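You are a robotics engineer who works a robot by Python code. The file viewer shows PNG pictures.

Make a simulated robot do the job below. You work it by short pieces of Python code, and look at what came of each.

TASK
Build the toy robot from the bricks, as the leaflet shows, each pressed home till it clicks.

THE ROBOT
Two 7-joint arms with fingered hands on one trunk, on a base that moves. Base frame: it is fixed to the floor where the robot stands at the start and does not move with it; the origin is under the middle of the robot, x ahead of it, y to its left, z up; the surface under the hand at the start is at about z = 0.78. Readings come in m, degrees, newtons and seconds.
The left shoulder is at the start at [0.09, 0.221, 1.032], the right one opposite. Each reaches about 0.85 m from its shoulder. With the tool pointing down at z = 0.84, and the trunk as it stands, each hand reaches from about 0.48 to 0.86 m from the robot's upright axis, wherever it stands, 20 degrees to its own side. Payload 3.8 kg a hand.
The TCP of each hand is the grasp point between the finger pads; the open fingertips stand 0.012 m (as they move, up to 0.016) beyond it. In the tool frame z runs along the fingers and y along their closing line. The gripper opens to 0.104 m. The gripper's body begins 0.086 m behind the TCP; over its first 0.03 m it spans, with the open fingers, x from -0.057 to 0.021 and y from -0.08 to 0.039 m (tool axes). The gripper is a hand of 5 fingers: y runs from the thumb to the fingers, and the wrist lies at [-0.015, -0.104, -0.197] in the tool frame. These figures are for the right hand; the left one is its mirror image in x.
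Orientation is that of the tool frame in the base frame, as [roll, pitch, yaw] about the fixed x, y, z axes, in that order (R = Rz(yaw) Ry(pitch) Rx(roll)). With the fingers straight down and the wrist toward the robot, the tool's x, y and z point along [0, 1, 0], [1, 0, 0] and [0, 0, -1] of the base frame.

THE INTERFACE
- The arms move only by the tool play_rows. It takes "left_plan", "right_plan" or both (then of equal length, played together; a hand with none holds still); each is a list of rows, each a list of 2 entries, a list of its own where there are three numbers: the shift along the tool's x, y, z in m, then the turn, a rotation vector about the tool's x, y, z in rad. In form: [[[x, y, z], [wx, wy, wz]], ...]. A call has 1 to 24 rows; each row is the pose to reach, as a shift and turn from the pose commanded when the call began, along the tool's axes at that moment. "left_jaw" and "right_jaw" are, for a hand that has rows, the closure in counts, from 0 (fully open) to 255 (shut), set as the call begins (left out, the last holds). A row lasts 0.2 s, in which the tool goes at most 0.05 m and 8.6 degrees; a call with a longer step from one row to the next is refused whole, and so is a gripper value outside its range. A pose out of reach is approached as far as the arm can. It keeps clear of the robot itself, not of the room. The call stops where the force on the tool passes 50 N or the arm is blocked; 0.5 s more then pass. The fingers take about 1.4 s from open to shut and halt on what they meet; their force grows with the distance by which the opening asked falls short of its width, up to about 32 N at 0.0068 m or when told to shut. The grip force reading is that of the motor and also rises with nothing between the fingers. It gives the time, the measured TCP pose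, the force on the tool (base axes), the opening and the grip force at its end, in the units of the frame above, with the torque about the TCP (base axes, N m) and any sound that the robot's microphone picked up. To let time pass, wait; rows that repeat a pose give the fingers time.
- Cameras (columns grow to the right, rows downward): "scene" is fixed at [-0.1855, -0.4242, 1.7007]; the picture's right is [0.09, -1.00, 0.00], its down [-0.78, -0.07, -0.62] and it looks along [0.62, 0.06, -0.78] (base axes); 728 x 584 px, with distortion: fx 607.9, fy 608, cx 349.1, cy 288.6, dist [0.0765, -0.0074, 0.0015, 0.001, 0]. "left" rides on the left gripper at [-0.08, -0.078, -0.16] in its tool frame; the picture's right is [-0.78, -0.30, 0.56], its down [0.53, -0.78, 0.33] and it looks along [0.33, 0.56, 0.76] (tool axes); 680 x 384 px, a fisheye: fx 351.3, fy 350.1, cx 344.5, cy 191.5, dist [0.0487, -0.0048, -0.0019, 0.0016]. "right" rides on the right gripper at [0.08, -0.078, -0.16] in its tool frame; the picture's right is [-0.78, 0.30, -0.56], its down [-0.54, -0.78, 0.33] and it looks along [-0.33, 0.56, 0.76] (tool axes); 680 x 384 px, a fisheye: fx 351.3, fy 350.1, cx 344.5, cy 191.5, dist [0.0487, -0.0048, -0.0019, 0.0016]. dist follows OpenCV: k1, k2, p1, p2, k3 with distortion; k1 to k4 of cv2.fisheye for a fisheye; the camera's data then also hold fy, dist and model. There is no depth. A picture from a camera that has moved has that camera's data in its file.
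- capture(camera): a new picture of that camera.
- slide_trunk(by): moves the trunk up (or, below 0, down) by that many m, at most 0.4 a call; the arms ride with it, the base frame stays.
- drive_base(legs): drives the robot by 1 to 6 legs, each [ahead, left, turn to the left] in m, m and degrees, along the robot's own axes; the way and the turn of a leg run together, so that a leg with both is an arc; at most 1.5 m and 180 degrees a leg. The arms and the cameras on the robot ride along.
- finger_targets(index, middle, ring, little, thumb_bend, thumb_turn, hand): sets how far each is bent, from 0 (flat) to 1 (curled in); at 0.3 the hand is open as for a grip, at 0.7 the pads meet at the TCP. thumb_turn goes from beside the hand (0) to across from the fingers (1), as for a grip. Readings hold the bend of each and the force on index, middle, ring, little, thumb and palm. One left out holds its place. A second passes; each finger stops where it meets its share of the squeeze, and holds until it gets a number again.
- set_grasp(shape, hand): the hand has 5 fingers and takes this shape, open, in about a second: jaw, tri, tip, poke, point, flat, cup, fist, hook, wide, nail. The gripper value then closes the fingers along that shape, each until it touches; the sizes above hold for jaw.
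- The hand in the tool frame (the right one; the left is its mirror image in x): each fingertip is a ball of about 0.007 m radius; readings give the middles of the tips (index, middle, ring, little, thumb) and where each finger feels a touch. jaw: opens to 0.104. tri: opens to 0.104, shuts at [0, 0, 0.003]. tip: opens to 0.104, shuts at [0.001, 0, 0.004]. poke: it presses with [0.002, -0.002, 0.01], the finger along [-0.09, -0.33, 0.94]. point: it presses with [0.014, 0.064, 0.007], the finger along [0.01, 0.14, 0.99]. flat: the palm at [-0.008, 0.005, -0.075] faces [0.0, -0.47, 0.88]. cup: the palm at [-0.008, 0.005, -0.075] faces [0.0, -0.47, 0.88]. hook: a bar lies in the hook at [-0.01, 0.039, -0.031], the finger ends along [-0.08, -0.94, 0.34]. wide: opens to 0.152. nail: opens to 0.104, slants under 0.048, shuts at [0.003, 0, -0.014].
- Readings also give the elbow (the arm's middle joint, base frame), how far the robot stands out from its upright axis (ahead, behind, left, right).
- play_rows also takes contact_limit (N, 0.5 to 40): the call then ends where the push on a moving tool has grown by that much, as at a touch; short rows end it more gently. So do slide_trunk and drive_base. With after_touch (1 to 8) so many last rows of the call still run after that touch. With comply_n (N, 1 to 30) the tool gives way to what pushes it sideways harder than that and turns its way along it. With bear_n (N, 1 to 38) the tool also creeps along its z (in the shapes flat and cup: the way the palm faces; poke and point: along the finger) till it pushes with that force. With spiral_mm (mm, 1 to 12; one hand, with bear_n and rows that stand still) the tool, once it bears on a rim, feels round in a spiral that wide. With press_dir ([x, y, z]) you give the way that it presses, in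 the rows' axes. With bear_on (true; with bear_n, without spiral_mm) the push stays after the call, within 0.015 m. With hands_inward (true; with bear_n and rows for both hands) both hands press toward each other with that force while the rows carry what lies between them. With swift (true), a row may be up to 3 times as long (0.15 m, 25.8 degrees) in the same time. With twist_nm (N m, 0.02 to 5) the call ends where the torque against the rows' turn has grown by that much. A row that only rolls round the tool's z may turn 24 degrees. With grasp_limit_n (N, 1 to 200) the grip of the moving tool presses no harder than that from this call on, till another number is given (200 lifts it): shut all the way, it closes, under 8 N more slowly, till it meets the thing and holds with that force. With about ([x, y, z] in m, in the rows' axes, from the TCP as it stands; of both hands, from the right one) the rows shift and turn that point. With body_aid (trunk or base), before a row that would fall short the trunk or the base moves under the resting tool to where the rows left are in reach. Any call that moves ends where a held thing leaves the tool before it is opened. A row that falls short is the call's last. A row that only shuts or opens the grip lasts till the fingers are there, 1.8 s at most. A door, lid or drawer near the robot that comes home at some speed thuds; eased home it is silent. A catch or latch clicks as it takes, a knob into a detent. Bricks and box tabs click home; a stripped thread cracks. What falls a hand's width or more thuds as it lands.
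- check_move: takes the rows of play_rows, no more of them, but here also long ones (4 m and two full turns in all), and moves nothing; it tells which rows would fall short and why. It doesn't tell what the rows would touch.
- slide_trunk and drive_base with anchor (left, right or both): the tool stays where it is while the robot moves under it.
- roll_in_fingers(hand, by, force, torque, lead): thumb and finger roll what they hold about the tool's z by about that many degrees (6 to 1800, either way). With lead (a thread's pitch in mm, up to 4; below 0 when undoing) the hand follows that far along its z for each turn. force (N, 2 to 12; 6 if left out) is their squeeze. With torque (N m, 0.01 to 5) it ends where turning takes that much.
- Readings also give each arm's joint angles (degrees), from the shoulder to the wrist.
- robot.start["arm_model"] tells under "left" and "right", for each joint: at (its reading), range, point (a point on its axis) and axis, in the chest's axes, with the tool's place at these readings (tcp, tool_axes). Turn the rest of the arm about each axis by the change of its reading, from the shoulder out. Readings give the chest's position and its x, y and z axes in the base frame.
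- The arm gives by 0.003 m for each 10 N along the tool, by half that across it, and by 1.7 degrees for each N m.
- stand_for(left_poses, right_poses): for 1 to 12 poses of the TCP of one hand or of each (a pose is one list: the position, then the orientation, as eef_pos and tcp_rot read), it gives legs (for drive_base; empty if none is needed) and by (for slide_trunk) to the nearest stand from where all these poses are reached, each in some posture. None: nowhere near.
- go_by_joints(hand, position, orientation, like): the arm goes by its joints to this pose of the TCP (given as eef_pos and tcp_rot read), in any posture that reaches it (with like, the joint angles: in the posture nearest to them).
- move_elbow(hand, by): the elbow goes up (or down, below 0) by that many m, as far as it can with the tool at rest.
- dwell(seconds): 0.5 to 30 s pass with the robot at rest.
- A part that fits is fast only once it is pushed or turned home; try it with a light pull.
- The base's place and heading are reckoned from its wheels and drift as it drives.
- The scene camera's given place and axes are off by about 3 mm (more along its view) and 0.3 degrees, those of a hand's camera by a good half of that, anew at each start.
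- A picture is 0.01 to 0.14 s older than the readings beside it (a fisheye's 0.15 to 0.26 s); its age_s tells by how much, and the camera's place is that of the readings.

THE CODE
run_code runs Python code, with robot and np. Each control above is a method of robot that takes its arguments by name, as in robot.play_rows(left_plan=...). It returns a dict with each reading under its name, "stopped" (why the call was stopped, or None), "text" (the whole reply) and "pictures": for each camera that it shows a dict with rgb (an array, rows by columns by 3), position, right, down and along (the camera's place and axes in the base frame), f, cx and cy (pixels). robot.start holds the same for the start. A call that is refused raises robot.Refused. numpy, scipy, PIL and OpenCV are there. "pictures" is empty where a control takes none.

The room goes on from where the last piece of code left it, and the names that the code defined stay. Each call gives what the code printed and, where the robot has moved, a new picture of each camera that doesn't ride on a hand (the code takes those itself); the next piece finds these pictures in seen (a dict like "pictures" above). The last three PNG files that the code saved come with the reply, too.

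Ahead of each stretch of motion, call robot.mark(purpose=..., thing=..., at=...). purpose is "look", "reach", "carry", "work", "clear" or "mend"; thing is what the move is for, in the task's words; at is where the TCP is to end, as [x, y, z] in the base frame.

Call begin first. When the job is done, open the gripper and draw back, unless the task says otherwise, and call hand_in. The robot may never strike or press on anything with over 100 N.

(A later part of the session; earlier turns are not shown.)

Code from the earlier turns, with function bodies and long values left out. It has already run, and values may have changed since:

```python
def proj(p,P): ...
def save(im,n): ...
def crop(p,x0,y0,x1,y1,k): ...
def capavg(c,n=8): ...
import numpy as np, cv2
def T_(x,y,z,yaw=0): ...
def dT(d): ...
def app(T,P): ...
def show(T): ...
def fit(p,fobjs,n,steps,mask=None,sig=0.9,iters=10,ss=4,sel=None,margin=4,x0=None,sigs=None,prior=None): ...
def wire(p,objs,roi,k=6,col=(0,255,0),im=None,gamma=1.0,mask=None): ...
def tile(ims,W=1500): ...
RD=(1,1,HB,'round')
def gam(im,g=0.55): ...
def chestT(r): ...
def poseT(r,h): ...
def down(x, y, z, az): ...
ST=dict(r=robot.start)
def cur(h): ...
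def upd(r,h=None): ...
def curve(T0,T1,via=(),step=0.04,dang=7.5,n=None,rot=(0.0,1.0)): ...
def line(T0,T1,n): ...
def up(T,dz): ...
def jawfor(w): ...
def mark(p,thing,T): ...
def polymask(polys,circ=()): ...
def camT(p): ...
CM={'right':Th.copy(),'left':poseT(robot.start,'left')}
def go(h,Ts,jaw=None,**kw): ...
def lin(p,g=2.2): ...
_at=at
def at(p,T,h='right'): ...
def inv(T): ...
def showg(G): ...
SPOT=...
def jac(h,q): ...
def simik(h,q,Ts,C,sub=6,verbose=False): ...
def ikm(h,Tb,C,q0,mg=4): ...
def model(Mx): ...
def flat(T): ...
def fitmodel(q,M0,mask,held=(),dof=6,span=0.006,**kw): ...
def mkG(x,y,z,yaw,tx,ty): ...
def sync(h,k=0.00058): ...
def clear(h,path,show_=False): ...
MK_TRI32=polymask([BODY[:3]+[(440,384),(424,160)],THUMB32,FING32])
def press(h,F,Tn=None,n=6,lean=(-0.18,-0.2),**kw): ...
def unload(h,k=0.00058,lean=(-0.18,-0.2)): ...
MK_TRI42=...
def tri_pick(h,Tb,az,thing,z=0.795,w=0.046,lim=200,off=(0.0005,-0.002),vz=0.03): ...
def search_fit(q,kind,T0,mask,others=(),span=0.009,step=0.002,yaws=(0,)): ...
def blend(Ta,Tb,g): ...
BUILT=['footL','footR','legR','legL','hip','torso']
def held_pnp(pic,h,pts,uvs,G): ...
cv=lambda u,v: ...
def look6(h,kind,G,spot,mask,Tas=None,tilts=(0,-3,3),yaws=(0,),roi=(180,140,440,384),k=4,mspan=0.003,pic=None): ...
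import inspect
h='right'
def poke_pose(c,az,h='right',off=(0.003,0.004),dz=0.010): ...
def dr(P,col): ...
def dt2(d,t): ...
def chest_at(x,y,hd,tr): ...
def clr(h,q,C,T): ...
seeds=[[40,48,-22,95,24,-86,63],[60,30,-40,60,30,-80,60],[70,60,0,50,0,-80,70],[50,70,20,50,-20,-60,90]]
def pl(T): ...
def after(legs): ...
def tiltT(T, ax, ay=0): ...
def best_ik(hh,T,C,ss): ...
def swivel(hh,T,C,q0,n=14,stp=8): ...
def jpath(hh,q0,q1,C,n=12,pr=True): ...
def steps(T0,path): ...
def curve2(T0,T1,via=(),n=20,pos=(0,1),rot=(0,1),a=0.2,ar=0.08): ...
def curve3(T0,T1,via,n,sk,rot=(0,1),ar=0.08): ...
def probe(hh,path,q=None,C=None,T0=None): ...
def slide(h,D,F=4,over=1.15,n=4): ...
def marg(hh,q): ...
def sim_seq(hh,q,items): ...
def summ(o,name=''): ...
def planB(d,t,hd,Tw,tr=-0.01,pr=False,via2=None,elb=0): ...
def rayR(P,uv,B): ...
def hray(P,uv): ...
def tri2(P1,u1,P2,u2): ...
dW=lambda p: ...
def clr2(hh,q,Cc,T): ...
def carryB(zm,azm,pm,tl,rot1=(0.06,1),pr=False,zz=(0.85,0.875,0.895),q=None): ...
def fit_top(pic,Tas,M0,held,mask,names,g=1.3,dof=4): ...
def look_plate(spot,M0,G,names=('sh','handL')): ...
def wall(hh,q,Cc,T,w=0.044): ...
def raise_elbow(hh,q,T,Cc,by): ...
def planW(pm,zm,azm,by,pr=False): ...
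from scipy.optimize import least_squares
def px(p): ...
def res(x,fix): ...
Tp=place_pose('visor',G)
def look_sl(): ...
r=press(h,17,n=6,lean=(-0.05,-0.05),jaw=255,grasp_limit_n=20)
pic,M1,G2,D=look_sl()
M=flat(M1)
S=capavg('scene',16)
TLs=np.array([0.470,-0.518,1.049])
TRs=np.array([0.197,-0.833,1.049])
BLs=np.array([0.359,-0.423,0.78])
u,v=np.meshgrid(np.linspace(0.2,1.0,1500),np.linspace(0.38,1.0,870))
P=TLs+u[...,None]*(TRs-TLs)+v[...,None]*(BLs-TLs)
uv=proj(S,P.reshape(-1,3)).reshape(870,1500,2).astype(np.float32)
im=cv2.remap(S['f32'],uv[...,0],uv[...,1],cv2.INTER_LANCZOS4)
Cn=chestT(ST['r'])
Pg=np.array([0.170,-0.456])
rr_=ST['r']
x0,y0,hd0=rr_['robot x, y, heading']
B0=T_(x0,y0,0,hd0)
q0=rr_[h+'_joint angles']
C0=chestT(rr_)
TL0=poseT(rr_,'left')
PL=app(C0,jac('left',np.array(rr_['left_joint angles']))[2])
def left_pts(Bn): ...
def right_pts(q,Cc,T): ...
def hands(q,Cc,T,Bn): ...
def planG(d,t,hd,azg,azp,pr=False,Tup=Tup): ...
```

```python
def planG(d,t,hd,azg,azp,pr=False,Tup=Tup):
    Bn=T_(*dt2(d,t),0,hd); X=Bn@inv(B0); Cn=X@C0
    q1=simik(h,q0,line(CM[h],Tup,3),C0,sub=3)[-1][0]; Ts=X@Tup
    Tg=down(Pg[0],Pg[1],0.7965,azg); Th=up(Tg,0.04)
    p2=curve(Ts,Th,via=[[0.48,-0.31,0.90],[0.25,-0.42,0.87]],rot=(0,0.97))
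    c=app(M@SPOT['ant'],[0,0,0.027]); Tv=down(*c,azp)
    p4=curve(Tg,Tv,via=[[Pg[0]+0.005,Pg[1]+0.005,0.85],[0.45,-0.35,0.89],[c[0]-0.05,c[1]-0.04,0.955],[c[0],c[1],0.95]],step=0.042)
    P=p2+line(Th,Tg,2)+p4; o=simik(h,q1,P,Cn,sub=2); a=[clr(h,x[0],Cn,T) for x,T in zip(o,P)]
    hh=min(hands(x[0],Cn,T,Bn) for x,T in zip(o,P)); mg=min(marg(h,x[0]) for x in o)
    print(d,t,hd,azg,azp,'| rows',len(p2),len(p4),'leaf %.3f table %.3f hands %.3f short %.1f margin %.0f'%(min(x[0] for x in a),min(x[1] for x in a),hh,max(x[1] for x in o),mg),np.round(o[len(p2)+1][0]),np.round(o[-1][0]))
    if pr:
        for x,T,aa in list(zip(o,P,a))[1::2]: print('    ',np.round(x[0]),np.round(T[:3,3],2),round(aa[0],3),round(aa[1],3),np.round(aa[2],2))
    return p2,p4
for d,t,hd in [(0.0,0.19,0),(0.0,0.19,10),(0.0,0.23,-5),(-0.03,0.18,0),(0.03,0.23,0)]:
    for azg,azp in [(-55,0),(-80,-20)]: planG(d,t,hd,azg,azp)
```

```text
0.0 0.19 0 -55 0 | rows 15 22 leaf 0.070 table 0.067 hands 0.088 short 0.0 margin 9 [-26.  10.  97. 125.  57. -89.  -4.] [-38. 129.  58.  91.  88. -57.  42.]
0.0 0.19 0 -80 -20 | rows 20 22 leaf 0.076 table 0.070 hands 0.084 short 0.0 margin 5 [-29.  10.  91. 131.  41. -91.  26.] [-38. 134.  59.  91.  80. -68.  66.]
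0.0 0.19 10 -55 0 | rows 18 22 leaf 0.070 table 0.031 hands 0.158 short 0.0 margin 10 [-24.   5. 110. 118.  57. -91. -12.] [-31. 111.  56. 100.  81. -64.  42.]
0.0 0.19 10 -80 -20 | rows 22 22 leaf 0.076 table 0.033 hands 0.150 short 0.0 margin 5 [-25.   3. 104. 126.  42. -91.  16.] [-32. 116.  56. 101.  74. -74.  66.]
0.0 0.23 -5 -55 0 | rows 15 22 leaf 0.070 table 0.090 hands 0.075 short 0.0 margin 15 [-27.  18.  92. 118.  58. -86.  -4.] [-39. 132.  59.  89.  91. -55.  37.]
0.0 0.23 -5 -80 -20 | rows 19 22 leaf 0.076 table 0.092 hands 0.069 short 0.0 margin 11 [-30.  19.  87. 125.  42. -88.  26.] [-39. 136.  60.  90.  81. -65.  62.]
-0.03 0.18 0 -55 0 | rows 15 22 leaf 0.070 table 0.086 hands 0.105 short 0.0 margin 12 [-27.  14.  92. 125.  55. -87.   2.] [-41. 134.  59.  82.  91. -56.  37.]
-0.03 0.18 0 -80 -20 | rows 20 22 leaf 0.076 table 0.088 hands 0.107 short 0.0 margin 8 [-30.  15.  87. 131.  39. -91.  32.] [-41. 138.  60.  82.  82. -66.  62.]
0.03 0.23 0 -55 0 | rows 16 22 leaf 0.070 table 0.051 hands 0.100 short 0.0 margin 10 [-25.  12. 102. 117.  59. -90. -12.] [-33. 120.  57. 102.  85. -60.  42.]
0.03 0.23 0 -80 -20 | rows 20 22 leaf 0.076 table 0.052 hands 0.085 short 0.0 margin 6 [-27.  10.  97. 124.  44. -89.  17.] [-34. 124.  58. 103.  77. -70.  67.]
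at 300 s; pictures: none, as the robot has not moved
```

```python
Tup=down(0.737,-0.095,0.935,52)
p2,p4=planG(0.0,0.21,3,-55,0,pr=True,Tup=Tup)
mark('clear','black 2x2 slope',Tup)
unload(h,lean=(-0.05,-0.05))
r=go(h,[CM[h]],jaw=jawfor(0.044))
if max(r[h+'_finger forces'])<1:
    T0=CM[h].copy()
    r=go(h,[up(T0,0.004),up(T0,0.016),up(T0,0.03),blend(up(T0,0.042),Tup,0.5),Tup])
    x0,y0,hd0=r['robot x, y, heading']; x1,y1=dt2(0.0,0.21); tn=3-hd0
    hm=np.radians(hd0+tn/2); dx,dy=x1-x0,y1-y0; sc=np.radians(tn/2)/np.sin(np.radians(tn/2))
    leg=[float(sc*(dx*np.cos(hm)+dy*np.sin(hm))),float(sc*(-dx*np.sin(hm)+dy*np.cos(hm))),float(tn)]; print(leg,after([leg]))
    pic=capavg(h,3); Tas=CM[h].copy(); Tas[2,3]=cur(h)[2,3]; q=at(pic,Tas,h)
    rm=fitmodel(q,M,MK_TRI42,span=0.003,dof=4); print(show(rm['T']),rm['rms']); M=flat(rm['T'])
    save(wire(q,model(rm['T']),(180,160,420,384),4,gamma=0.55),'a.png')
    if r[h+'_eef_pos'][2]>0.93:
        B0=T_(x0,y0,0,hd0); mark('reach','green round brick',down(Pg[0],Pg[1],0.7965,-55))
        r=upd(robot.drive_base(legs=[leg]),h); print(r['robot x, y, heading'],r['stopped'])
        x,y,hd=r['robot x, y, heading']; CM[h]=T_(x,y,0,hd)@inv(B0)@CM[h]; print(show(CM[h]))
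```

```text
0.0 0.21 3 -55 0 | rows 16 22 leaf 0.070 table 0.054 hands 0.128 short 0.0 margin 12 [-25.  11. 102. 118.  57. -89.  -9.] [-34. 121.  56.  96.  86. -59.  40.]
     [-20.  72.  65. 120.  99. -84. -11.] [ 0.54 -0.17  0.93] 0.201 0.113 [ 0.18 -0.31  0.96]
     [-21.  60.  72. 124.  91. -90.  -8.] [ 0.5  -0.23  0.92] 0.184 0.071 [ 0.14 -0.29  0.92]
     [-23.  48.  81. 127.  84. -95.  -6.] [ 0.44 -0.29  0.9 ] 0.125 0.055 [ 0.1  -0.27  0.88]
     [-25.  37.  89. 128.  78. -98.  -5.] [ 0.38 -0.34  0.89] 0.085 0.071 [ 0.06 -0.23  0.86]
     [-26.  28.  96. 127.  73. -99.  -5.] [ 0.32 -0.38  0.88] 0.087 0.098 [ 0.03 -0.2   0.85]
     [-27.  21. 101. 125.  67. -98.  -5.] [ 0.25 -0.42  0.86] 0.106 0.124 [ 0.01 -0.17  0.84]
     [-27.  16. 105. 121.  61. -95.  -3.] [ 0.19 -0.45  0.84] 0.124 0.141 [ 0.   -0.14  0.83]
     [-27.  15. 106. 119.  60. -94.  -6.] [ 0.17 -0.46  0.84] 0.129 0.144 [ 0.   -0.14  0.83]
     [-25.  11. 102. 118.  57. -89.  -9.] [ 0.17 -0.46  0.8 ] 0.109 0.128 [ 0.   -0.12  0.82]
     [-26.  13. 103. 119.  59. -92.  -8.] [ 0.18 -0.45  0.81] 0.115 0.133 [ 0.   -0.13  0.82]
     [-26.  18. 102. 124.  61. -96.  -3.] [ 0.22 -0.43  0.84] 0.11 0.131 [ 0.01 -0.15  0.83]
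     [-26.  25.  96. 129.  62. -99.   6.] [ 0.29 -0.4   0.87] 0.09 0.107 [ 0.03 -0.18  0.84]
     [-25.  34.  88. 132.  62. -99.  14.] [ 0.37 -0.37  0.88] 0.07 0.076 [ 0.05 -0.22  0.85]
     [-23.  46.  79. 131.  62. -98.  23.] [ 0.44 -0.33  0.89] 0.091 0.054 [ 0.09 -0.26  0.88]
     [-21.  60.  70. 129.  64. -95.  31.] [ 0.51 -0.28  0.91] 0.148 0.069 [ 0.14 -0.29  0.92]
     [-20.  76.  62. 123.  69. -88.  39.] [ 0.57 -0.23  0.92] 0.198 0.124 [ 0.19 -0.31  0.97]
     [-21.  93.  56. 115.  75. -78.  43.] [ 0.63 -0.18  0.94] 0.196 0.189 [ 0.25 -0.31  1.04]
     [-26. 110.  56. 104.  82. -68.  43.] [ 0.69 -0.12  0.95] 0.209 0.205 [ 0.3  -0.28  1.1 ]
     [-32. 120.  57.  96.  86. -62.  41.] [ 0.74 -0.08  0.94] 0.223 0.21 [ 0.34 -0.26  1.12]
     [-34. 121.  56.  96.  86. -59.  40.] [ 0.74 -0.08  0.92] 0.221 0.209 [ 0.35 -0.25  1.11]
t=300.3 stop=None right: pos [738.9 -89.4 889.6] rot [179.9, -0.2, 145.9] F [0.4, 0.8, -0.7] M [0.02, -0.01, 0.03] open 0.0246 grip 20.1 ff [9.3, 8.6, 0.0, 0.1, 17.7, 0.0]
   > right joints allow a turn about the tool's z of: [190.0, -160.0]
t=301.8 stop=None right: pos [739.1 -89.3 889.9] rot [179.8, -0.1, 145.9] F [-0.3, -0.4, 0.1] M [-0.01, -0.01, 0.03] open 0.0439 grip 0.1 ff [0.0, 0.0, 0.0, 0.0, 0.0, 0.1]
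   > right joints allow a turn about the tool's z of: [190.0, -160.0]
t=303.3 stop=None right: pos [736.3 -95.7 937.6] rot [179.7, -0.1, 142.3] F [0.2, 0.4, 0.6] M [0.02, -0.02, 0.01] open 0.0439 grip 0.1 ff [0.1, 0.0, 0.1, 0.0, 0.0, 0.1]
   > right joints allow a turn about the tool's z of: [190.0, -160.0]
[-0.1029042307982405, 0.08979025812919966, -14.7] (np.float64(-0.0), np.float64(0.21), 3.0)
pos [743.89 -91.05 780.42] rpy [ 0.    0.   54.87] 7.797958644325563
t=305.3 stop=None right: pos [ 545.7 -156.5  937.5] rot [179.8, -0.1, 127.6] F [0.3, -0.4, 0.1] M [-0.04, 0.02, 0.0] open 0.0439 grip 0.0 ff [0.0, 0.1, 0.0, 0.1, 0.0, 0.0]
[0.0866, 0.1969, 3.0] None
pos [ 545.08 -146.07  935.  ] rpy [180.    0.  127.3]
at 305 s; pictures: scene, a.png
```

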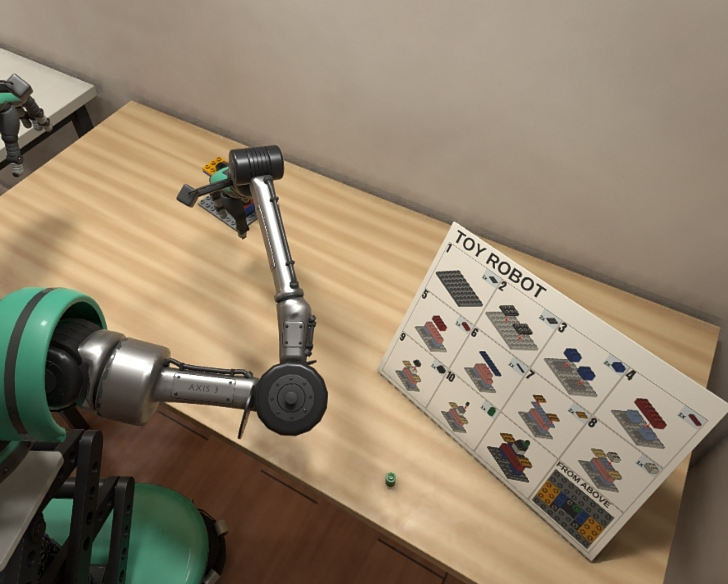

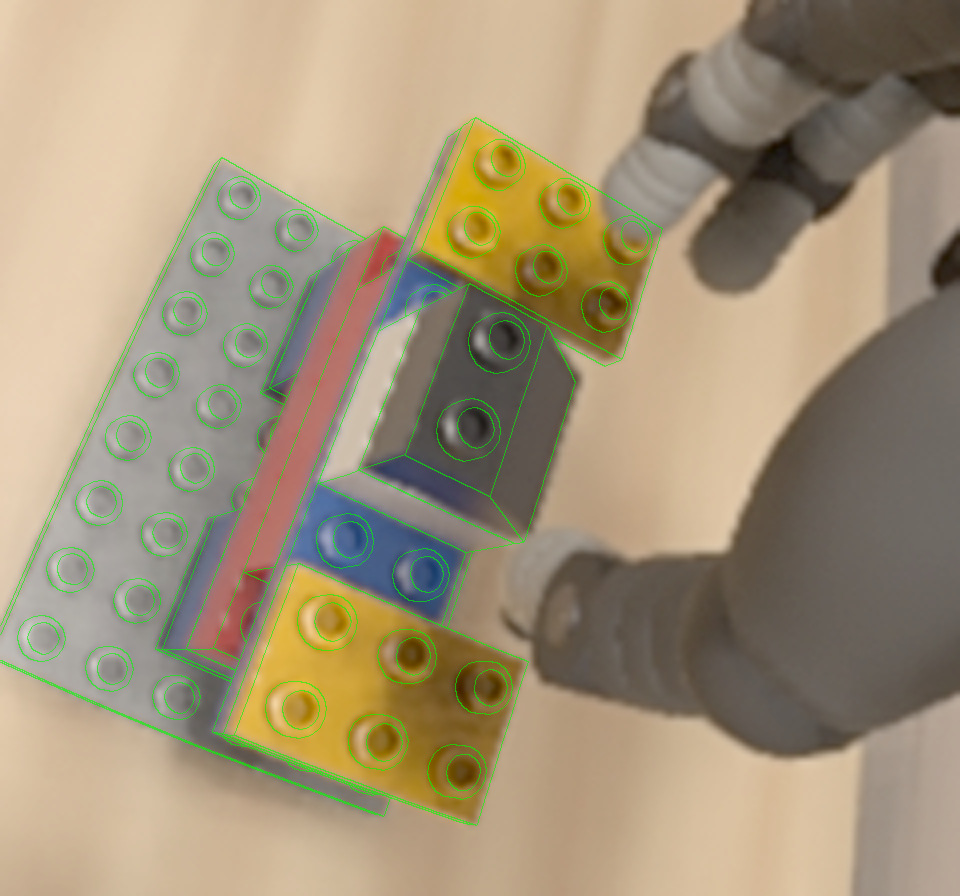

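```python
print(r['chest position'],r['chest axes'],r[h+'_joint angles'],r['left_eef_pos'])
pe=r[h+'_eef_pos']; CM[h]=down(pe[0],pe[1],pe[2]-0.0008,37.5)
Tg=down(Pg[0],Pg[1],0.7965,-55); Th=up(Tg,0.042)
p2=curve(CM[h],Th,via=[[0.48,-0.31,0.905],[0.25,-0.42,0.875]],rot=(0,0.97))+[Th]
mark('reach','green round brick',Tg)
if clear(h,p2):
    r=go(h,p2,jaw=jawfor(0.030)); print(r[h+'_joint angles'],r[h+'_elbow'])
    pic=capavg(h,5); save(crop(pic,0,0,680,384,2),'b.png')
    q=at(pic,CM[h],h); print(proj(q,np.array([[Pg[0],Pg[1],0.8]])))
```

```text
[0.1424, 0.1932, 1.0308] [[0.9529, 0.0513, -0.2988], [-0.0536, 0.9986, 0.0004], [0.2984, 0.0156, 0.9543]] [-17.9, 76.3, 62.6, 119.4, 102.2, -82.3, -13.2] [0.5853, 0.1786, 1.0369]
17 rows; leaflet 0.082 table 0.050 short 0.0 end q [-26.  16. 106. 119.  60. -96.  -6.]
t=308.8 stop=None right: pos [ 171.2 -455.3  838.2] rot [-179.8, -0.5, 35.0] F [0.2, 0.3, 0.7] M [0.0, 0.03, -0.01] open 0.0298 grip 0.0 ff [0.1, 0.1, 0.0, 0.1, 0.0, 0.1]
   > right joints allow a turn about the tool's z of: [90.0, -110.0]
[-29.6, 14.8, 105.5, 118.7, 62.5, -92.8, -4.4] [-0.0082, -0.1389, 0.8385]
[[304.0675 268.4428]]
at 309 s; pictures: scene, b.png
```

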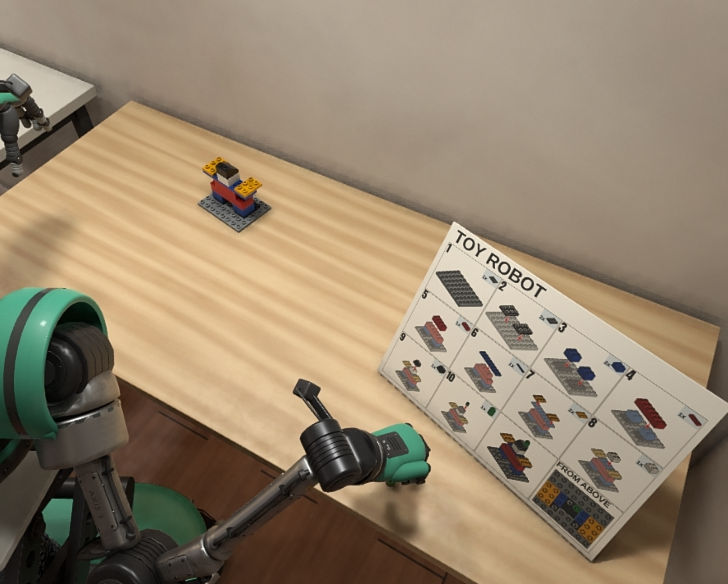

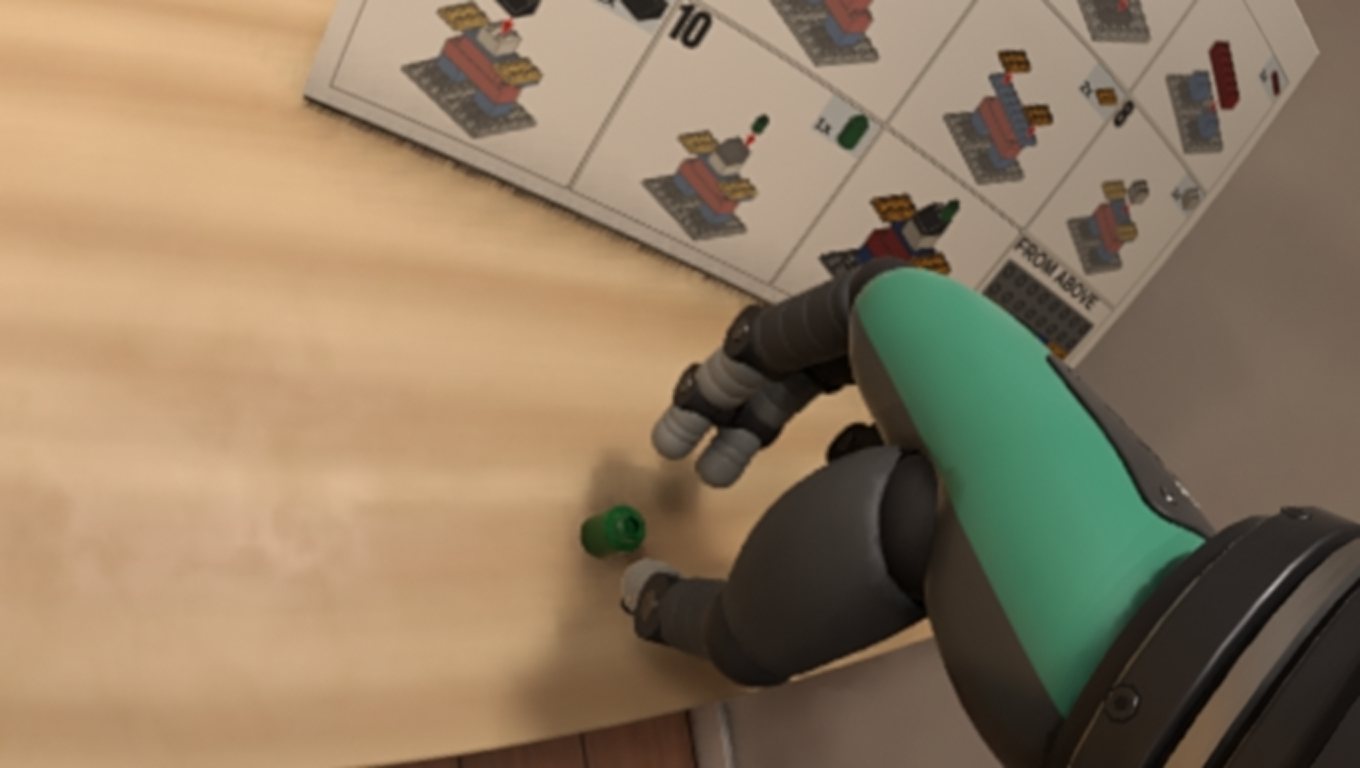

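```python
print(r[h+'_fingertips'])
MK_TRI30=polymask([[(322,215),(340,180),(372,150),(440,125),(490,140),(680,250),(680,384),(500,384),(470,315),(380,348),(352,338),(315,322),(307,292),(320,277),(360,284),(368,250),(345,245),(345,228),(330,232)]])
rr=search_fit(q,RD,T_(Pg[0],Pg[1],0.78,0),MK_TRI30,span=0.008); T3=rr['T']; print(show(T3),rr['rms'])
ims=[wire(q,[(RD,T3)],(283,243,333,288),14,gamma=0.5),cv2.resize(gam(pic['rgb'],0.5)[243:288,283:333],None,fx=14,fy=14,interpolation=cv2.INTER_CUBIC)]
save(tile(ims,1500),'a.png')
for g in (1.0,1.5,2.2):
    qq=lin(_at(pic,CM[h],h),g); f=lambda x:[(RD,T_(x[0],x[1],x[2])@T3)]
    r4=fit(qq,f,3,[2e-4,2e-4,2e-4],mask=MK_TRI30,sel=[0],sigs=[1.2,1.2,.8],smin=10,margin=3); print(g,show(r4['objs'][0][1]),round(r4['cost'],3))
```

```text
[[0.0068, 0.0225, 0.0038], [-0.0084, 0.0217, 0.0042], [-0.0247, -0.007, -0.055], [-0.037, -0.008, -0.0622], [-0.0008, -0.0231, 0.0029]]
pos [ 169.83 -464.32  780.  ] rpy [  0.     0.   -18.12] 4.8175553421504835
1.0 pos [ 169.55 -464.73  778.73] rpy [  0.     0.   -18.12] 1.039
1.5 pos [ 169.37 -465.65  777.  ] rpy [  0.     0.   -18.12] 0.725
2.2 pos [ 169.43 -466.65  775.89] rpy [  0.     0.   -18.12] 0.442
at 309 s; pictures: a.png
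```

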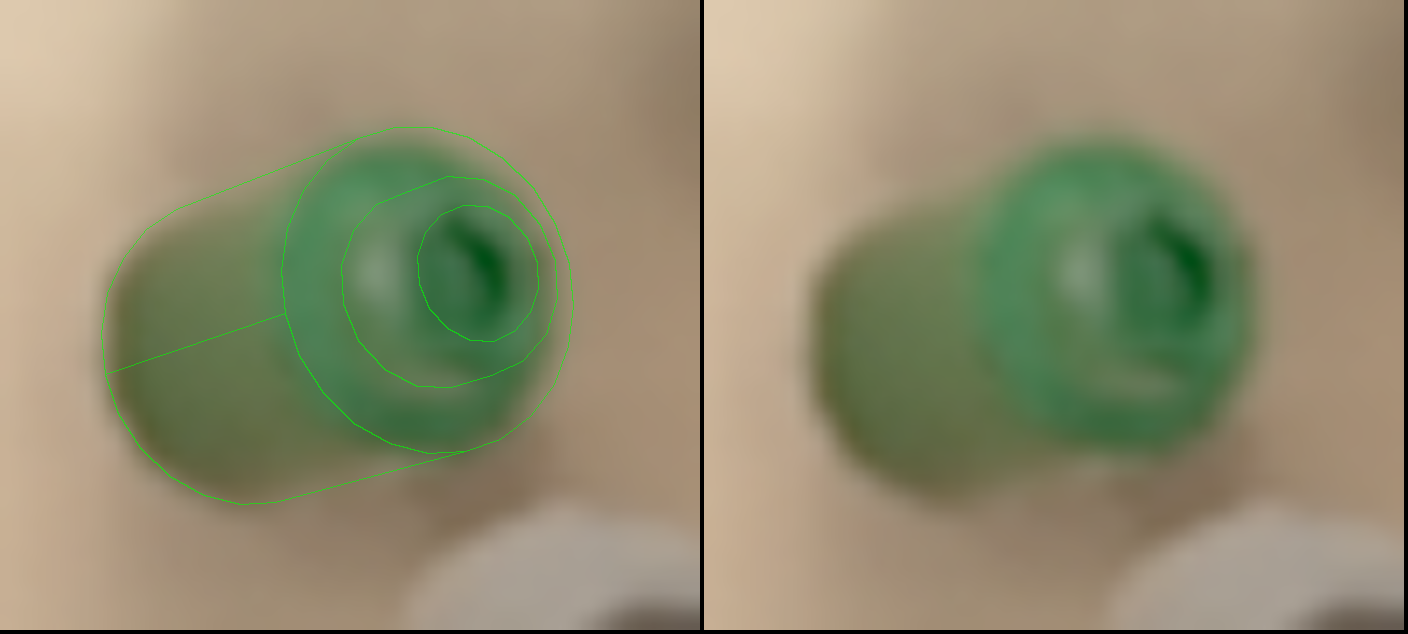

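```python
Tb=T_(0.1701,-0.4640,0.78,0)
r=tri_pick(h,Tb,-55,'green round brick',z=0.7962,w=None,lim=10,off=(0.0,-0.0025))
if r is not None:
    pic=capavg(h,5); save(cv2.resize(gam(pic['rgb'],0.5)[205:305,290:390],None,fx=9,fy=9,interpolation=cv2.INTER_CUBIC),'a.png')
```

```text
t=310.3 stop=None right: pos [ 170.5 -461.   794.6] rot [-179.8, -0.5, 35.1] F [0.7, 0.0, -0.6] M [0.0, 0.04, 0.01] open 0.0298 grip 0.0 ff [0.0, 0.0, 0.0, 0.0, 0.1, 0.1]
   > right joints allow a turn about the tool's z of: [70.0, -130.0]
t=312.0 stop=None right: pos [ 170.6 -461.   794.9] rot [-179.8, -0.5, 35.1] F [0.4, -0.9, 0.9] M [0.0, -0.01, -0.01] open 0.0063 grip 6.8 ff [4.0, 1.1, 0.1, 0.0, 4.8, 0.0]
   > right joints allow a turn about the tool's z of: [70.0, -130.0]
[[0.0073, 0.0057, 0.0048], [-0.0041, 0.0033, 0.0043], None, None, [0.0013, -0.0084, 0.0033]] [[0.0085, 0.0108, 0.0052], [-0.0086, 0.0059, 0.0027], [-0.0251, -0.0069, -0.0589], [-0.0364, -0.0089, -0.0648], [-0.0007, -0.0135, 0.0035]]
at 312 s; pictures: scene, a.png
```

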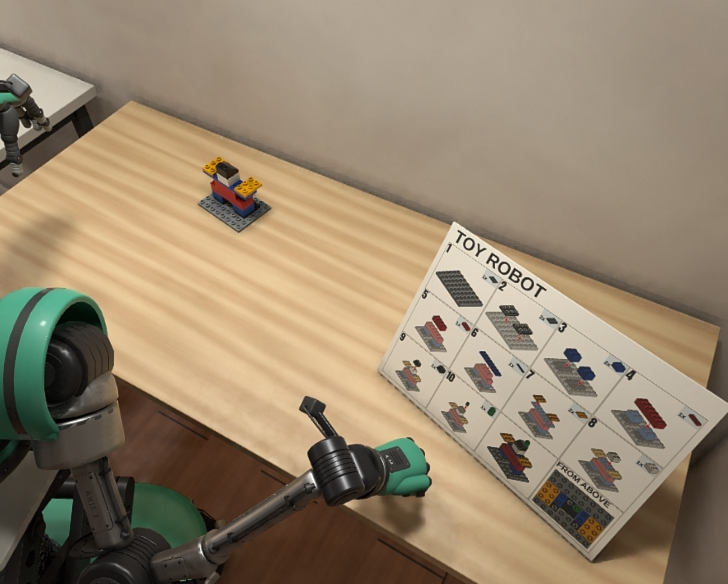

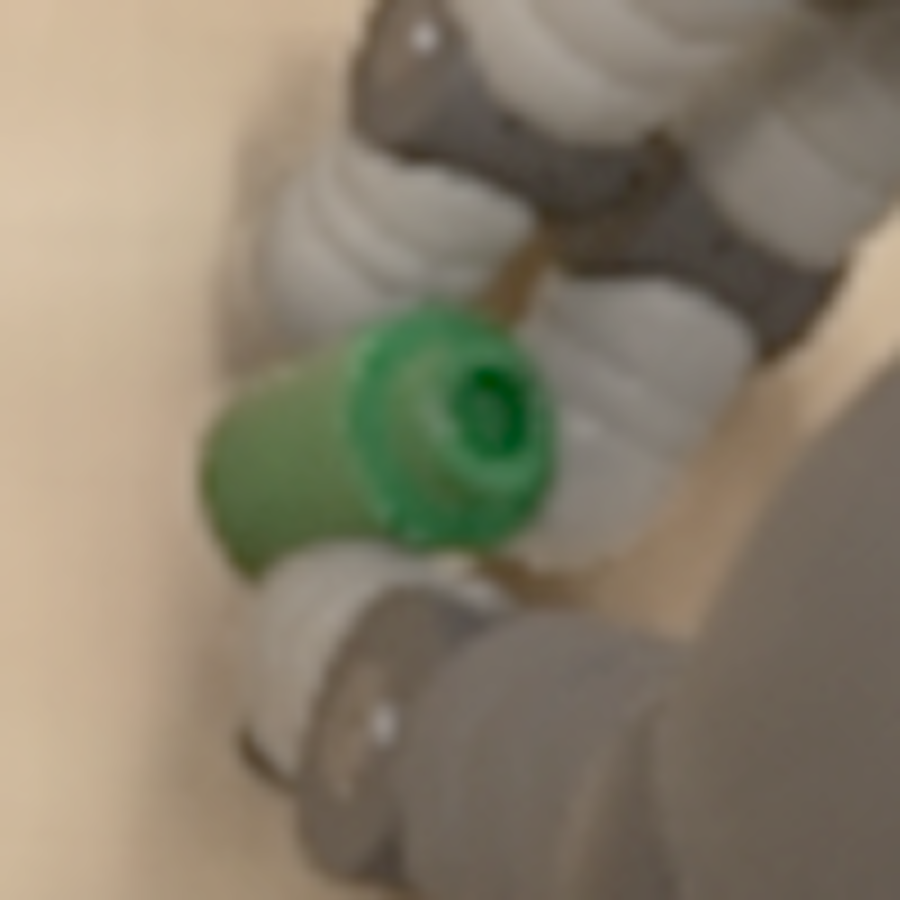

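```python
pic0=pic
mark('carry','green round brick',M@SPOT['ant'])
r=go(h,[up(CM[h],z) for z in (0.005,0.015,0.028,0.036,0.036)]); print(r.get(h+'_touch'),r[h+'_fingertips'])
pic=capavg(h,6)
save(tile([cv2.resize(gam(p['rgb'],0.5)[215:295,300:380],None,fx=9,fy=9,interpolation=cv2.INTER_CUBIC) for p in (pic0,pic)],1500),'a.png')
```

```text
t=313.3 stop=None right: pos [ 170.8 -461.6  830.9] rot [-179.8, -0.5, 35.1] F [0.4, -0.7, -0.5] M [0.03, -0.01, 0.0] open 0.0053 grip 10.5 ff [7.5, 2.5, 0.0, 0.0, 9.0, 0.0]
   > right joints allow a turn about the tool's z of: [90.0, -110.0]
[[0.0068, 0.0064, 0.0043], [-0.0044, 0.002, 0.0028], None, None, [0.0007, -0.0074, 0.003]] [[0.0094, 0.0104, 0.0054], [-0.0091, 0.0044, 0.003], [-0.0249, -0.0053, -0.0656], [-0.0373, -0.0062, -0.07], [-0.0006, -0.0138, 0.0031]]
at 313 s; pictures: scene, a.png
```

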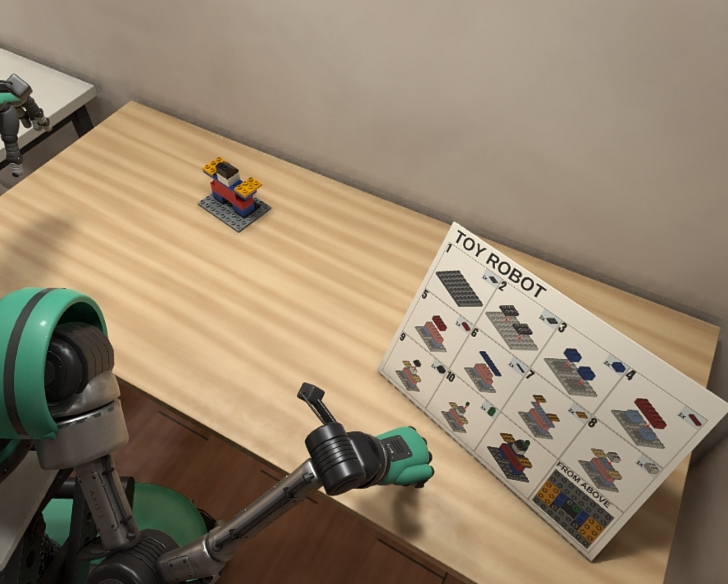

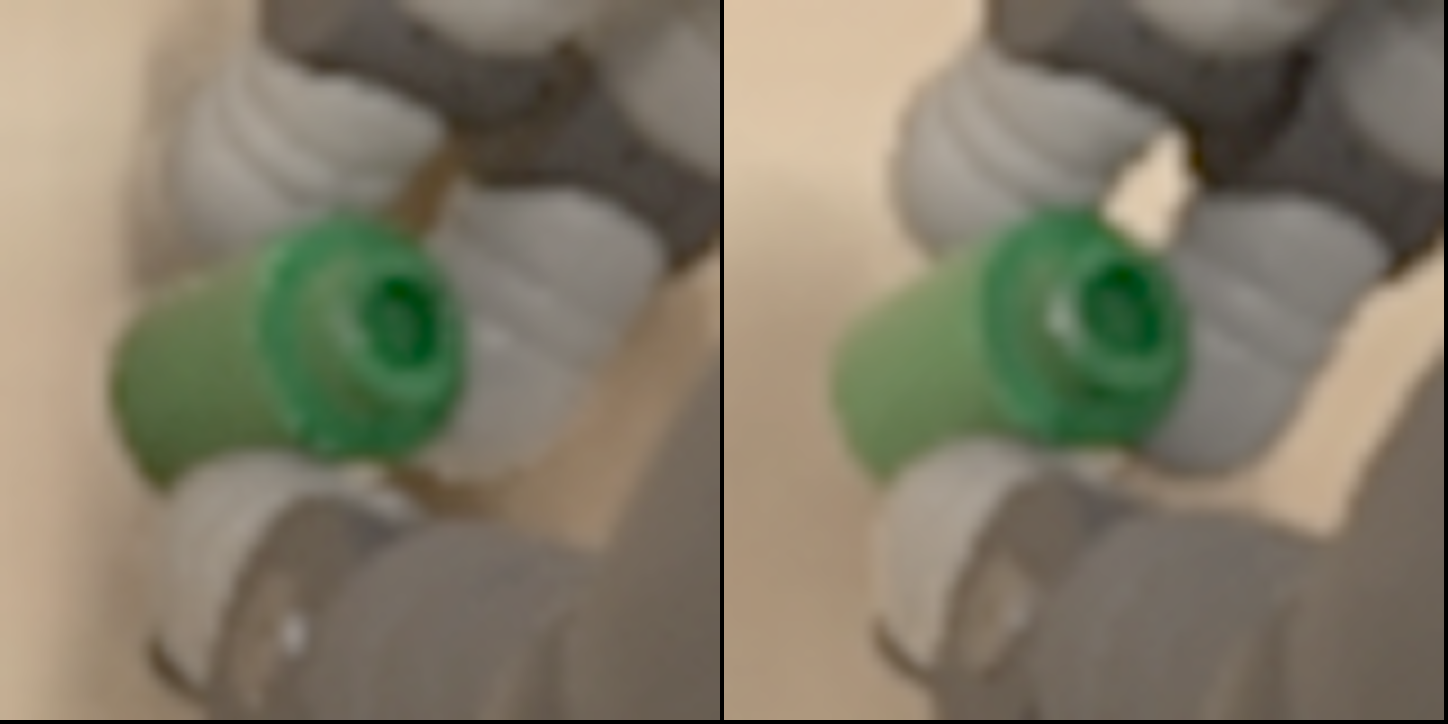

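```python
from scipy.spatial import ConvexHull
from scipy.ndimage import map_coordinates, gaussian_filter
def green_pts(pic,c=(331.5,255),excl=((313,266),(345,262),(345,300),(313,300)),R=30):
    f=pic['f32']; g=(f[...,1]-f[...,0])/(f[...,1]+f[...,0]+10); out=[]
    ex=np.array(excl,np.float32)
    for a in np.radians(np.arange(0,360,4)):
        rs=np.arange(4,R,0.1); u=c[0]+rs*np.cos(a); v=c[1]+rs*np.sin(a); p=map_coordinates(g,[v,u],order=1)
        i=np.argmax(p<0.0) if (p<0).any() else None
        if not i or i<30 or i>len(rs)-35: continue
        lo,hi=p[i+22:i+32].mean(),p[max(i-35,0):i-20].mean(); j=i-25+np.argmax(p[i-25:]<(lo+hi)/2)
        if cv2.pointPolygonTest(ex,(float(u[j]),float(v[j])),False)<0: out.append((u[j],v[j]))
    return np.array(out)
an=np.radians(np.arange(0,360,5))
def sil(qI,Gx,r=0.0078):
    P=np.vstack([np.c_[r*np.cos(an),r*np.sin(an),z+0*an] for z in (0,0.0192)]+[np.c_[0.0047*np.cos(an),0.0047*np.sin(an),0.0238+0*an]])
    return proj(qI,app(Gx,P))
def fit_round(pic,z=15.3,x0=(3,0,0,0,0),**kw):
    qI=at(pic,np.eye(4),h); U=green_pts(pic,**kw)
    def rs(x):
        E=ConvexHull(sil(qI,mkG(x[0],x[1],z,0,x[2],x[3]))).equations; return (U@E[:,:2].T+E[:,2]).max(1)-x[4]
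    s=least_squares(rs,x0,loss='soft_l1',f_scale=0.3,diff_step=None,x_scale=[1,1,3,3,1]); x=s.x; Gx=mkG(x[0],x[1],z,0,x[2],x[3])
    print(showg(Gx),'grow %.2f px rms %.2f n %d'%(x[4],np.sqrt(np.mean(s.fun**2)),len(U)))
    im=np.ascontiguousarray(cv2.resize(gam(pic['rgb'],0.5)[215:295,300:380],None,fx=9,fy=9,interpolation=cv2.INTER_CUBIC)); W=lambda p:((np.array(p)-[300,215]+0.5)*9).astype(np.int32)
    S_=sil(qI,Gx)
    for k in range(3): cv2.polylines(im,[W(S_[k*72:(k+1)*72])],True,(255,0,255),1,cv2.LINE_AA)
    for p in W(U): cv2.circle(im,tuple(int(a) for a in p),2,(255,255,0),-1)
    return Gx,im
G0r,im0=fit_round(pic0); G1r,im1=fit_round(pic)
save(tile([im0,im1],1500),'a.png')
```

```text
in tool [-0.49  2.46 15.3 ] yaw -0.00 tilt about tool x -0.84, about tool y -6.69 grow -0.24 px rms 0.26 n 63
in tool [ 3.47  2.51 15.3 ] yaw 0.00 tilt about tool x 5.05, about tool y 8.75 grow -2.90 px rms 1.59 n 75
at 313 s; pictures: a.png
```

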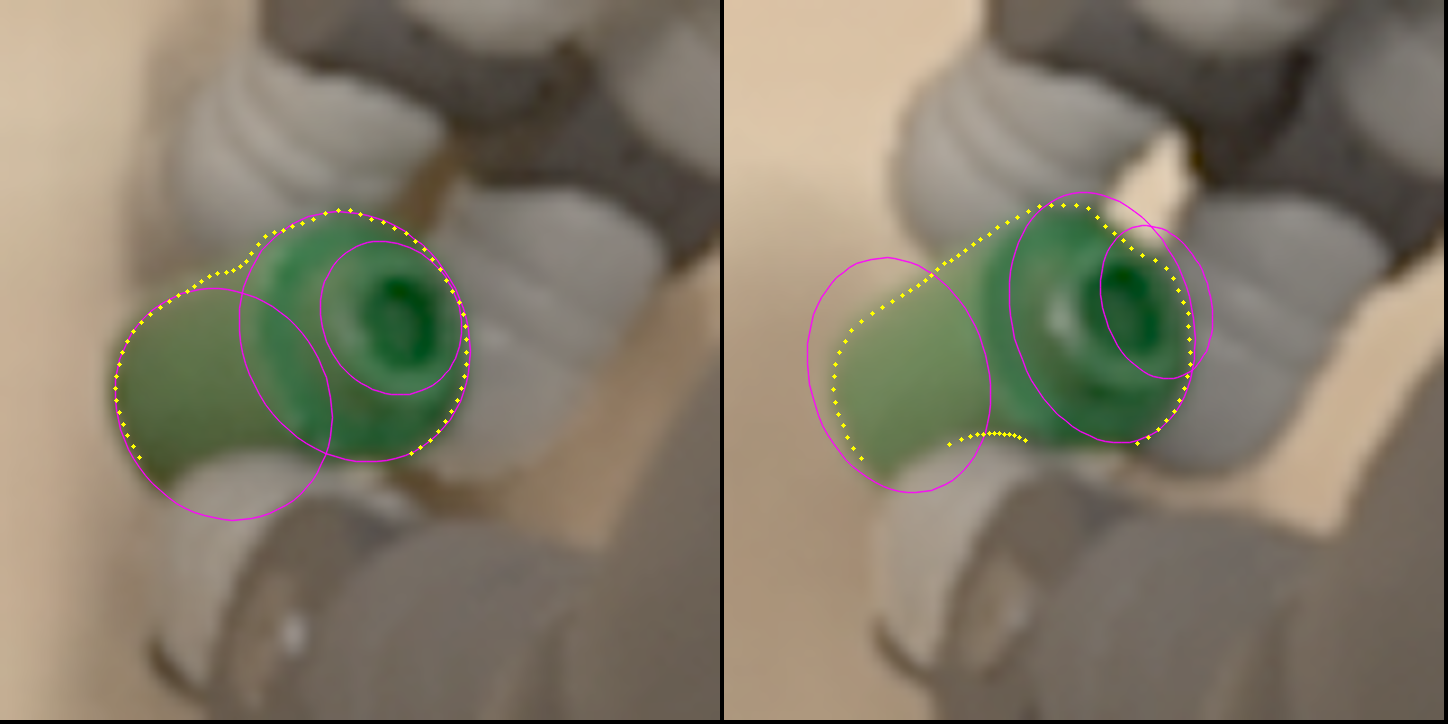

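```python
picG=dict(q); print([k for k in q.keys()], q['rgb'].dtype, q['f32'].max(), q['T'][:3,3])
picG['f32']=q['rgb'].astype(np.float32); ThG=q['T'].copy()
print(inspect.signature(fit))
for H in (0.016,0.0175,0.0185,0.0192,0.02):
    out=[]
    for g in (1.0,1.6):
        qq=lin(picG,g); f=lambda x:[((1,1,H,'round'),T_(x[0],x[1],0)@T3)]
        r4=fit(qq,f,2,[2e-4,2e-4],mask=MK_TRI30,sel=[0],sigs=[1.2,1.2,.8],smin=10,margin=3); out.append((np.round(r4['objs'][0][1][:2,3]*1000,2),round(r4['cost'],3)))
    print(H,out)
for g in (1.0,1.6):
    qq=lin(picG,g); f=lambda x:[(RD,T_(x[0],x[1],0)@T3@dT([0,0,0,x[2],x[3],0]))]
    r4=fit(qq,f,4,[2e-4,2e-4,0.01,0.01],mask=MK_TRI30,sel=[0],sigs=[1.2,1.2,.8],smin=10,margin=3); Tt=r4['objs'][0][1]; print(g,'axis in tool',np.round(np.degrees((inv(ThG)@Tt)[:2,2]),2),round(r4['cost'],3))
MK_G=polymask([[(314,271),(322,266),(333,263),(345,264),(352,266),(420,250),(680,250),(680,384),(310,384)],[(319,238),(322,222),(335,205),(400,200),(420,250),(352,266),(354,252),(349,241),(340,235),(330,239),(324,244)]])
ims=[]
for P_ in (pic0,pic):
    for g in (1.0,1.6):
        qq=lin(_at(P_,np.eye(4),h),g); f=lambda x:[(RD,mkG(0.3+x[0]*1000,2.3+x[1]*1000,15.3,0,np.degrees(x[2]),np.degrees(x[3])))]
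        r4=fit(qq,f,4,[2e-4,2e-4,0.01,0.01],mask=MK_G,sel=[0],sigs=[1.2,1.2,.8],smin=10,margin=3); Gt=r4['objs'][0][1]; print(g,showg(Gt),'axis',np.round(np.degrees(Gt[:2,2]),2),round(r4['cost'],3))
    ims.append(wire(qq,[(RD,Gt)],(300,215,380,295),9,gamma=0.55))
save(tile(ims,1500),'a.png')
```

```text
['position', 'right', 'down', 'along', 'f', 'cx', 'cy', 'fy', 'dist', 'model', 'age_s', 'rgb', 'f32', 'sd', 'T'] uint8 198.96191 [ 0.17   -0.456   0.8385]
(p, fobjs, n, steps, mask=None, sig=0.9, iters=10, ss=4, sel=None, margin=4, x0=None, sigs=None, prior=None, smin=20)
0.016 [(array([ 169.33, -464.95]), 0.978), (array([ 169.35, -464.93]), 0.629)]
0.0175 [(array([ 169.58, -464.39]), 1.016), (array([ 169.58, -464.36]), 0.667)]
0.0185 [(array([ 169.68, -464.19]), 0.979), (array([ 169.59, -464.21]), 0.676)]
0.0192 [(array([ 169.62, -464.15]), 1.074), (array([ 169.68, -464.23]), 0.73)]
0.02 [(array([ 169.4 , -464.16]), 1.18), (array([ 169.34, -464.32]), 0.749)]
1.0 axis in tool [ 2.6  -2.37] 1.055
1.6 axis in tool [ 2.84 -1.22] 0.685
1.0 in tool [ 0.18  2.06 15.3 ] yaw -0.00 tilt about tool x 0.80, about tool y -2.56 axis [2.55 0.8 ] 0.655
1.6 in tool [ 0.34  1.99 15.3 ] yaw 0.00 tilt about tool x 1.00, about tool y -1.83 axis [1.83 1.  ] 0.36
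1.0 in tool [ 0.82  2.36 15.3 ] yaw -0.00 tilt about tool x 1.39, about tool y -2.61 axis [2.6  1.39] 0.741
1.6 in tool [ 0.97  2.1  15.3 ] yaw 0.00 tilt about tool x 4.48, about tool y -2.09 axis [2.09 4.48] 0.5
at 313 s; pictures: a.png
```

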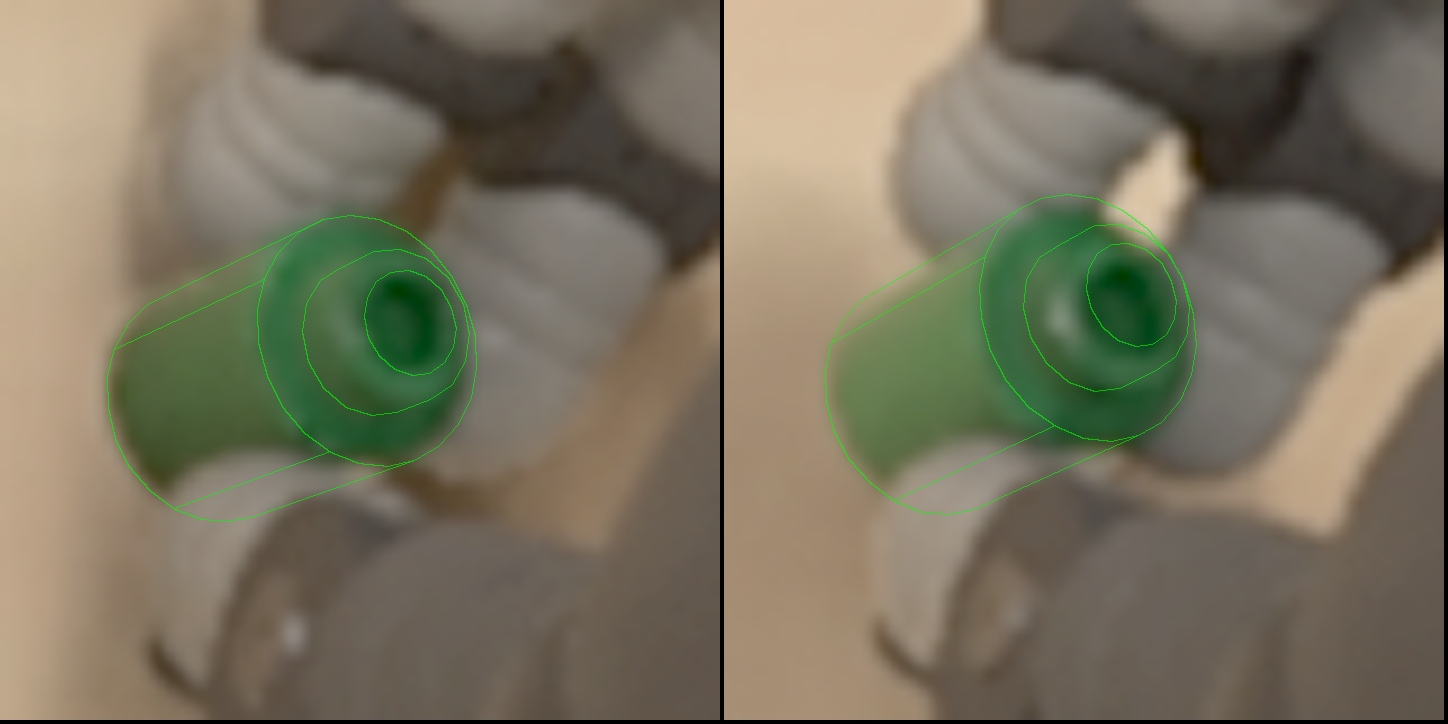

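```python
G=mkG(1.3,2.2,15.3,0,2.0,0)
M=T_(0.741,-0.097,0.780,54.8)
c=app(M@SPOT['ant'],[0,0,0]); Tv=down(c[0],c[1],c[2]+0.0153+0.014,0)@T_(-0.0016,-0.0017,0); print(show(Tv))
a=CM[h][:3,3]
path=curve(CM[h],Tv,via=[[a[0]+0.03,a[1]+0.02,0.87],[0.45,-0.35,0.90],[c[0]-0.05,c[1]-0.04,0.965],[c[0],c[1],0.96]],step=0.042)+[Tv]
o=probe(h,path); Cn=chestT(ST['r'])
for a_,T in list(zip(o,path))[-9:]: print('     ',np.round(a_[0]),np.round((inv(M)@T@G)[:3,3]*1000))
mark('carry','green round brick',up(Tv,-0.014))
if clear(h,path):
    r=go(h,path); print(r[h+'_joint angles'],r[h+'_elbow'],r[h+'_touch'])
    pic=capavg(h,6); Tas=CM[h].copy(); Tas[2,3]=cur(h)[2,3]; q=at(pic,Tas,h)
    MK_GF=MK_TRI32|MK_G
    rm=fitmodel(q,M,MK_GF,held=[(RD,Tas@G)],span=0.012,dof=4); M1=rm['T']; print(show(M1),rm['rms'])
    save(wire(q,model(M1)+[(RD,Tas@G)],(200,160,420,384),5,gamma=0.55),'a.png')
    print(show(inv(M1@SPOT['ant'])@Tas@G))
```

```text
pos [737.37 -87.45 924.5 ] rpy [180.   0.  90.]
(np.float64(0.041), np.float64(3.1)) max j2 118.0 min j6 -98.0 [-39. 118.  64.  97.  83. -63.  39.] short 0.0
      [-27.  86.  67. 119.  73. -83.  42.] [-163.   47.  146.]
      [-28.  94.  65. 115.  76. -79.  43.] [-123.   38.  152.]
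      [-30. 102.  65. 109.  78. -75.  43.] [-84.  30. 158.]
      [-32. 109.  65. 104.  81. -71.  42.] [-45.  21. 162.]
      [-35. 115.  65.  99.  83. -68.  41.] [-13.  13. 160.]
      [-37. 118.  65.  96.  83. -65.  40.] [  5.   8. 147.]
      [-39. 118.  64.  97.  83. -63.  40.] [  8.   7. 134.]
      [-39. 118.  64.  97.  83. -63.  39.] [  8.   7. 129.]
      [-39. 118.  64.  97.  83. -63.  39.] [  8.   7. 129.]
23 rows; leaflet 0.075 table 0.072 short 0.0 end q [-39. 118.  64.  97.  83. -63.  39.]
t=318.3 stop=None right: pos [738.9 -86.5 926.2] rot [179.9, -0.2, 90.2] F [0.3, -0.1, -0.1] M [-0.01, 0.0, 0.01] open 0.0049 grip 10.1 ff [9.5, 2.8, 0.0, 0.0, 9.6, 0.0]
   > right joints allow a turn about the tool's z of: [90.0, -100.0]
[-38.7, 117.8, 64.2, 96.4, 83.3, -62.7, 39.0] [0.3471, -0.261, 1.0966] [[0.0079, 0.0066, 0.0042], [-0.0045, 0.0034, 0.0032], None, None, [0.0013, -0.0066, 0.0032]]
pos [743.23 -93.5  780.14] rpy [ 0.    0.   55.25] 5.778906243527926
pos [-4.05 -0.81 15.56] rpy [ 2.    0.   34.75]
at 318 s; pictures: scene, a.png
```

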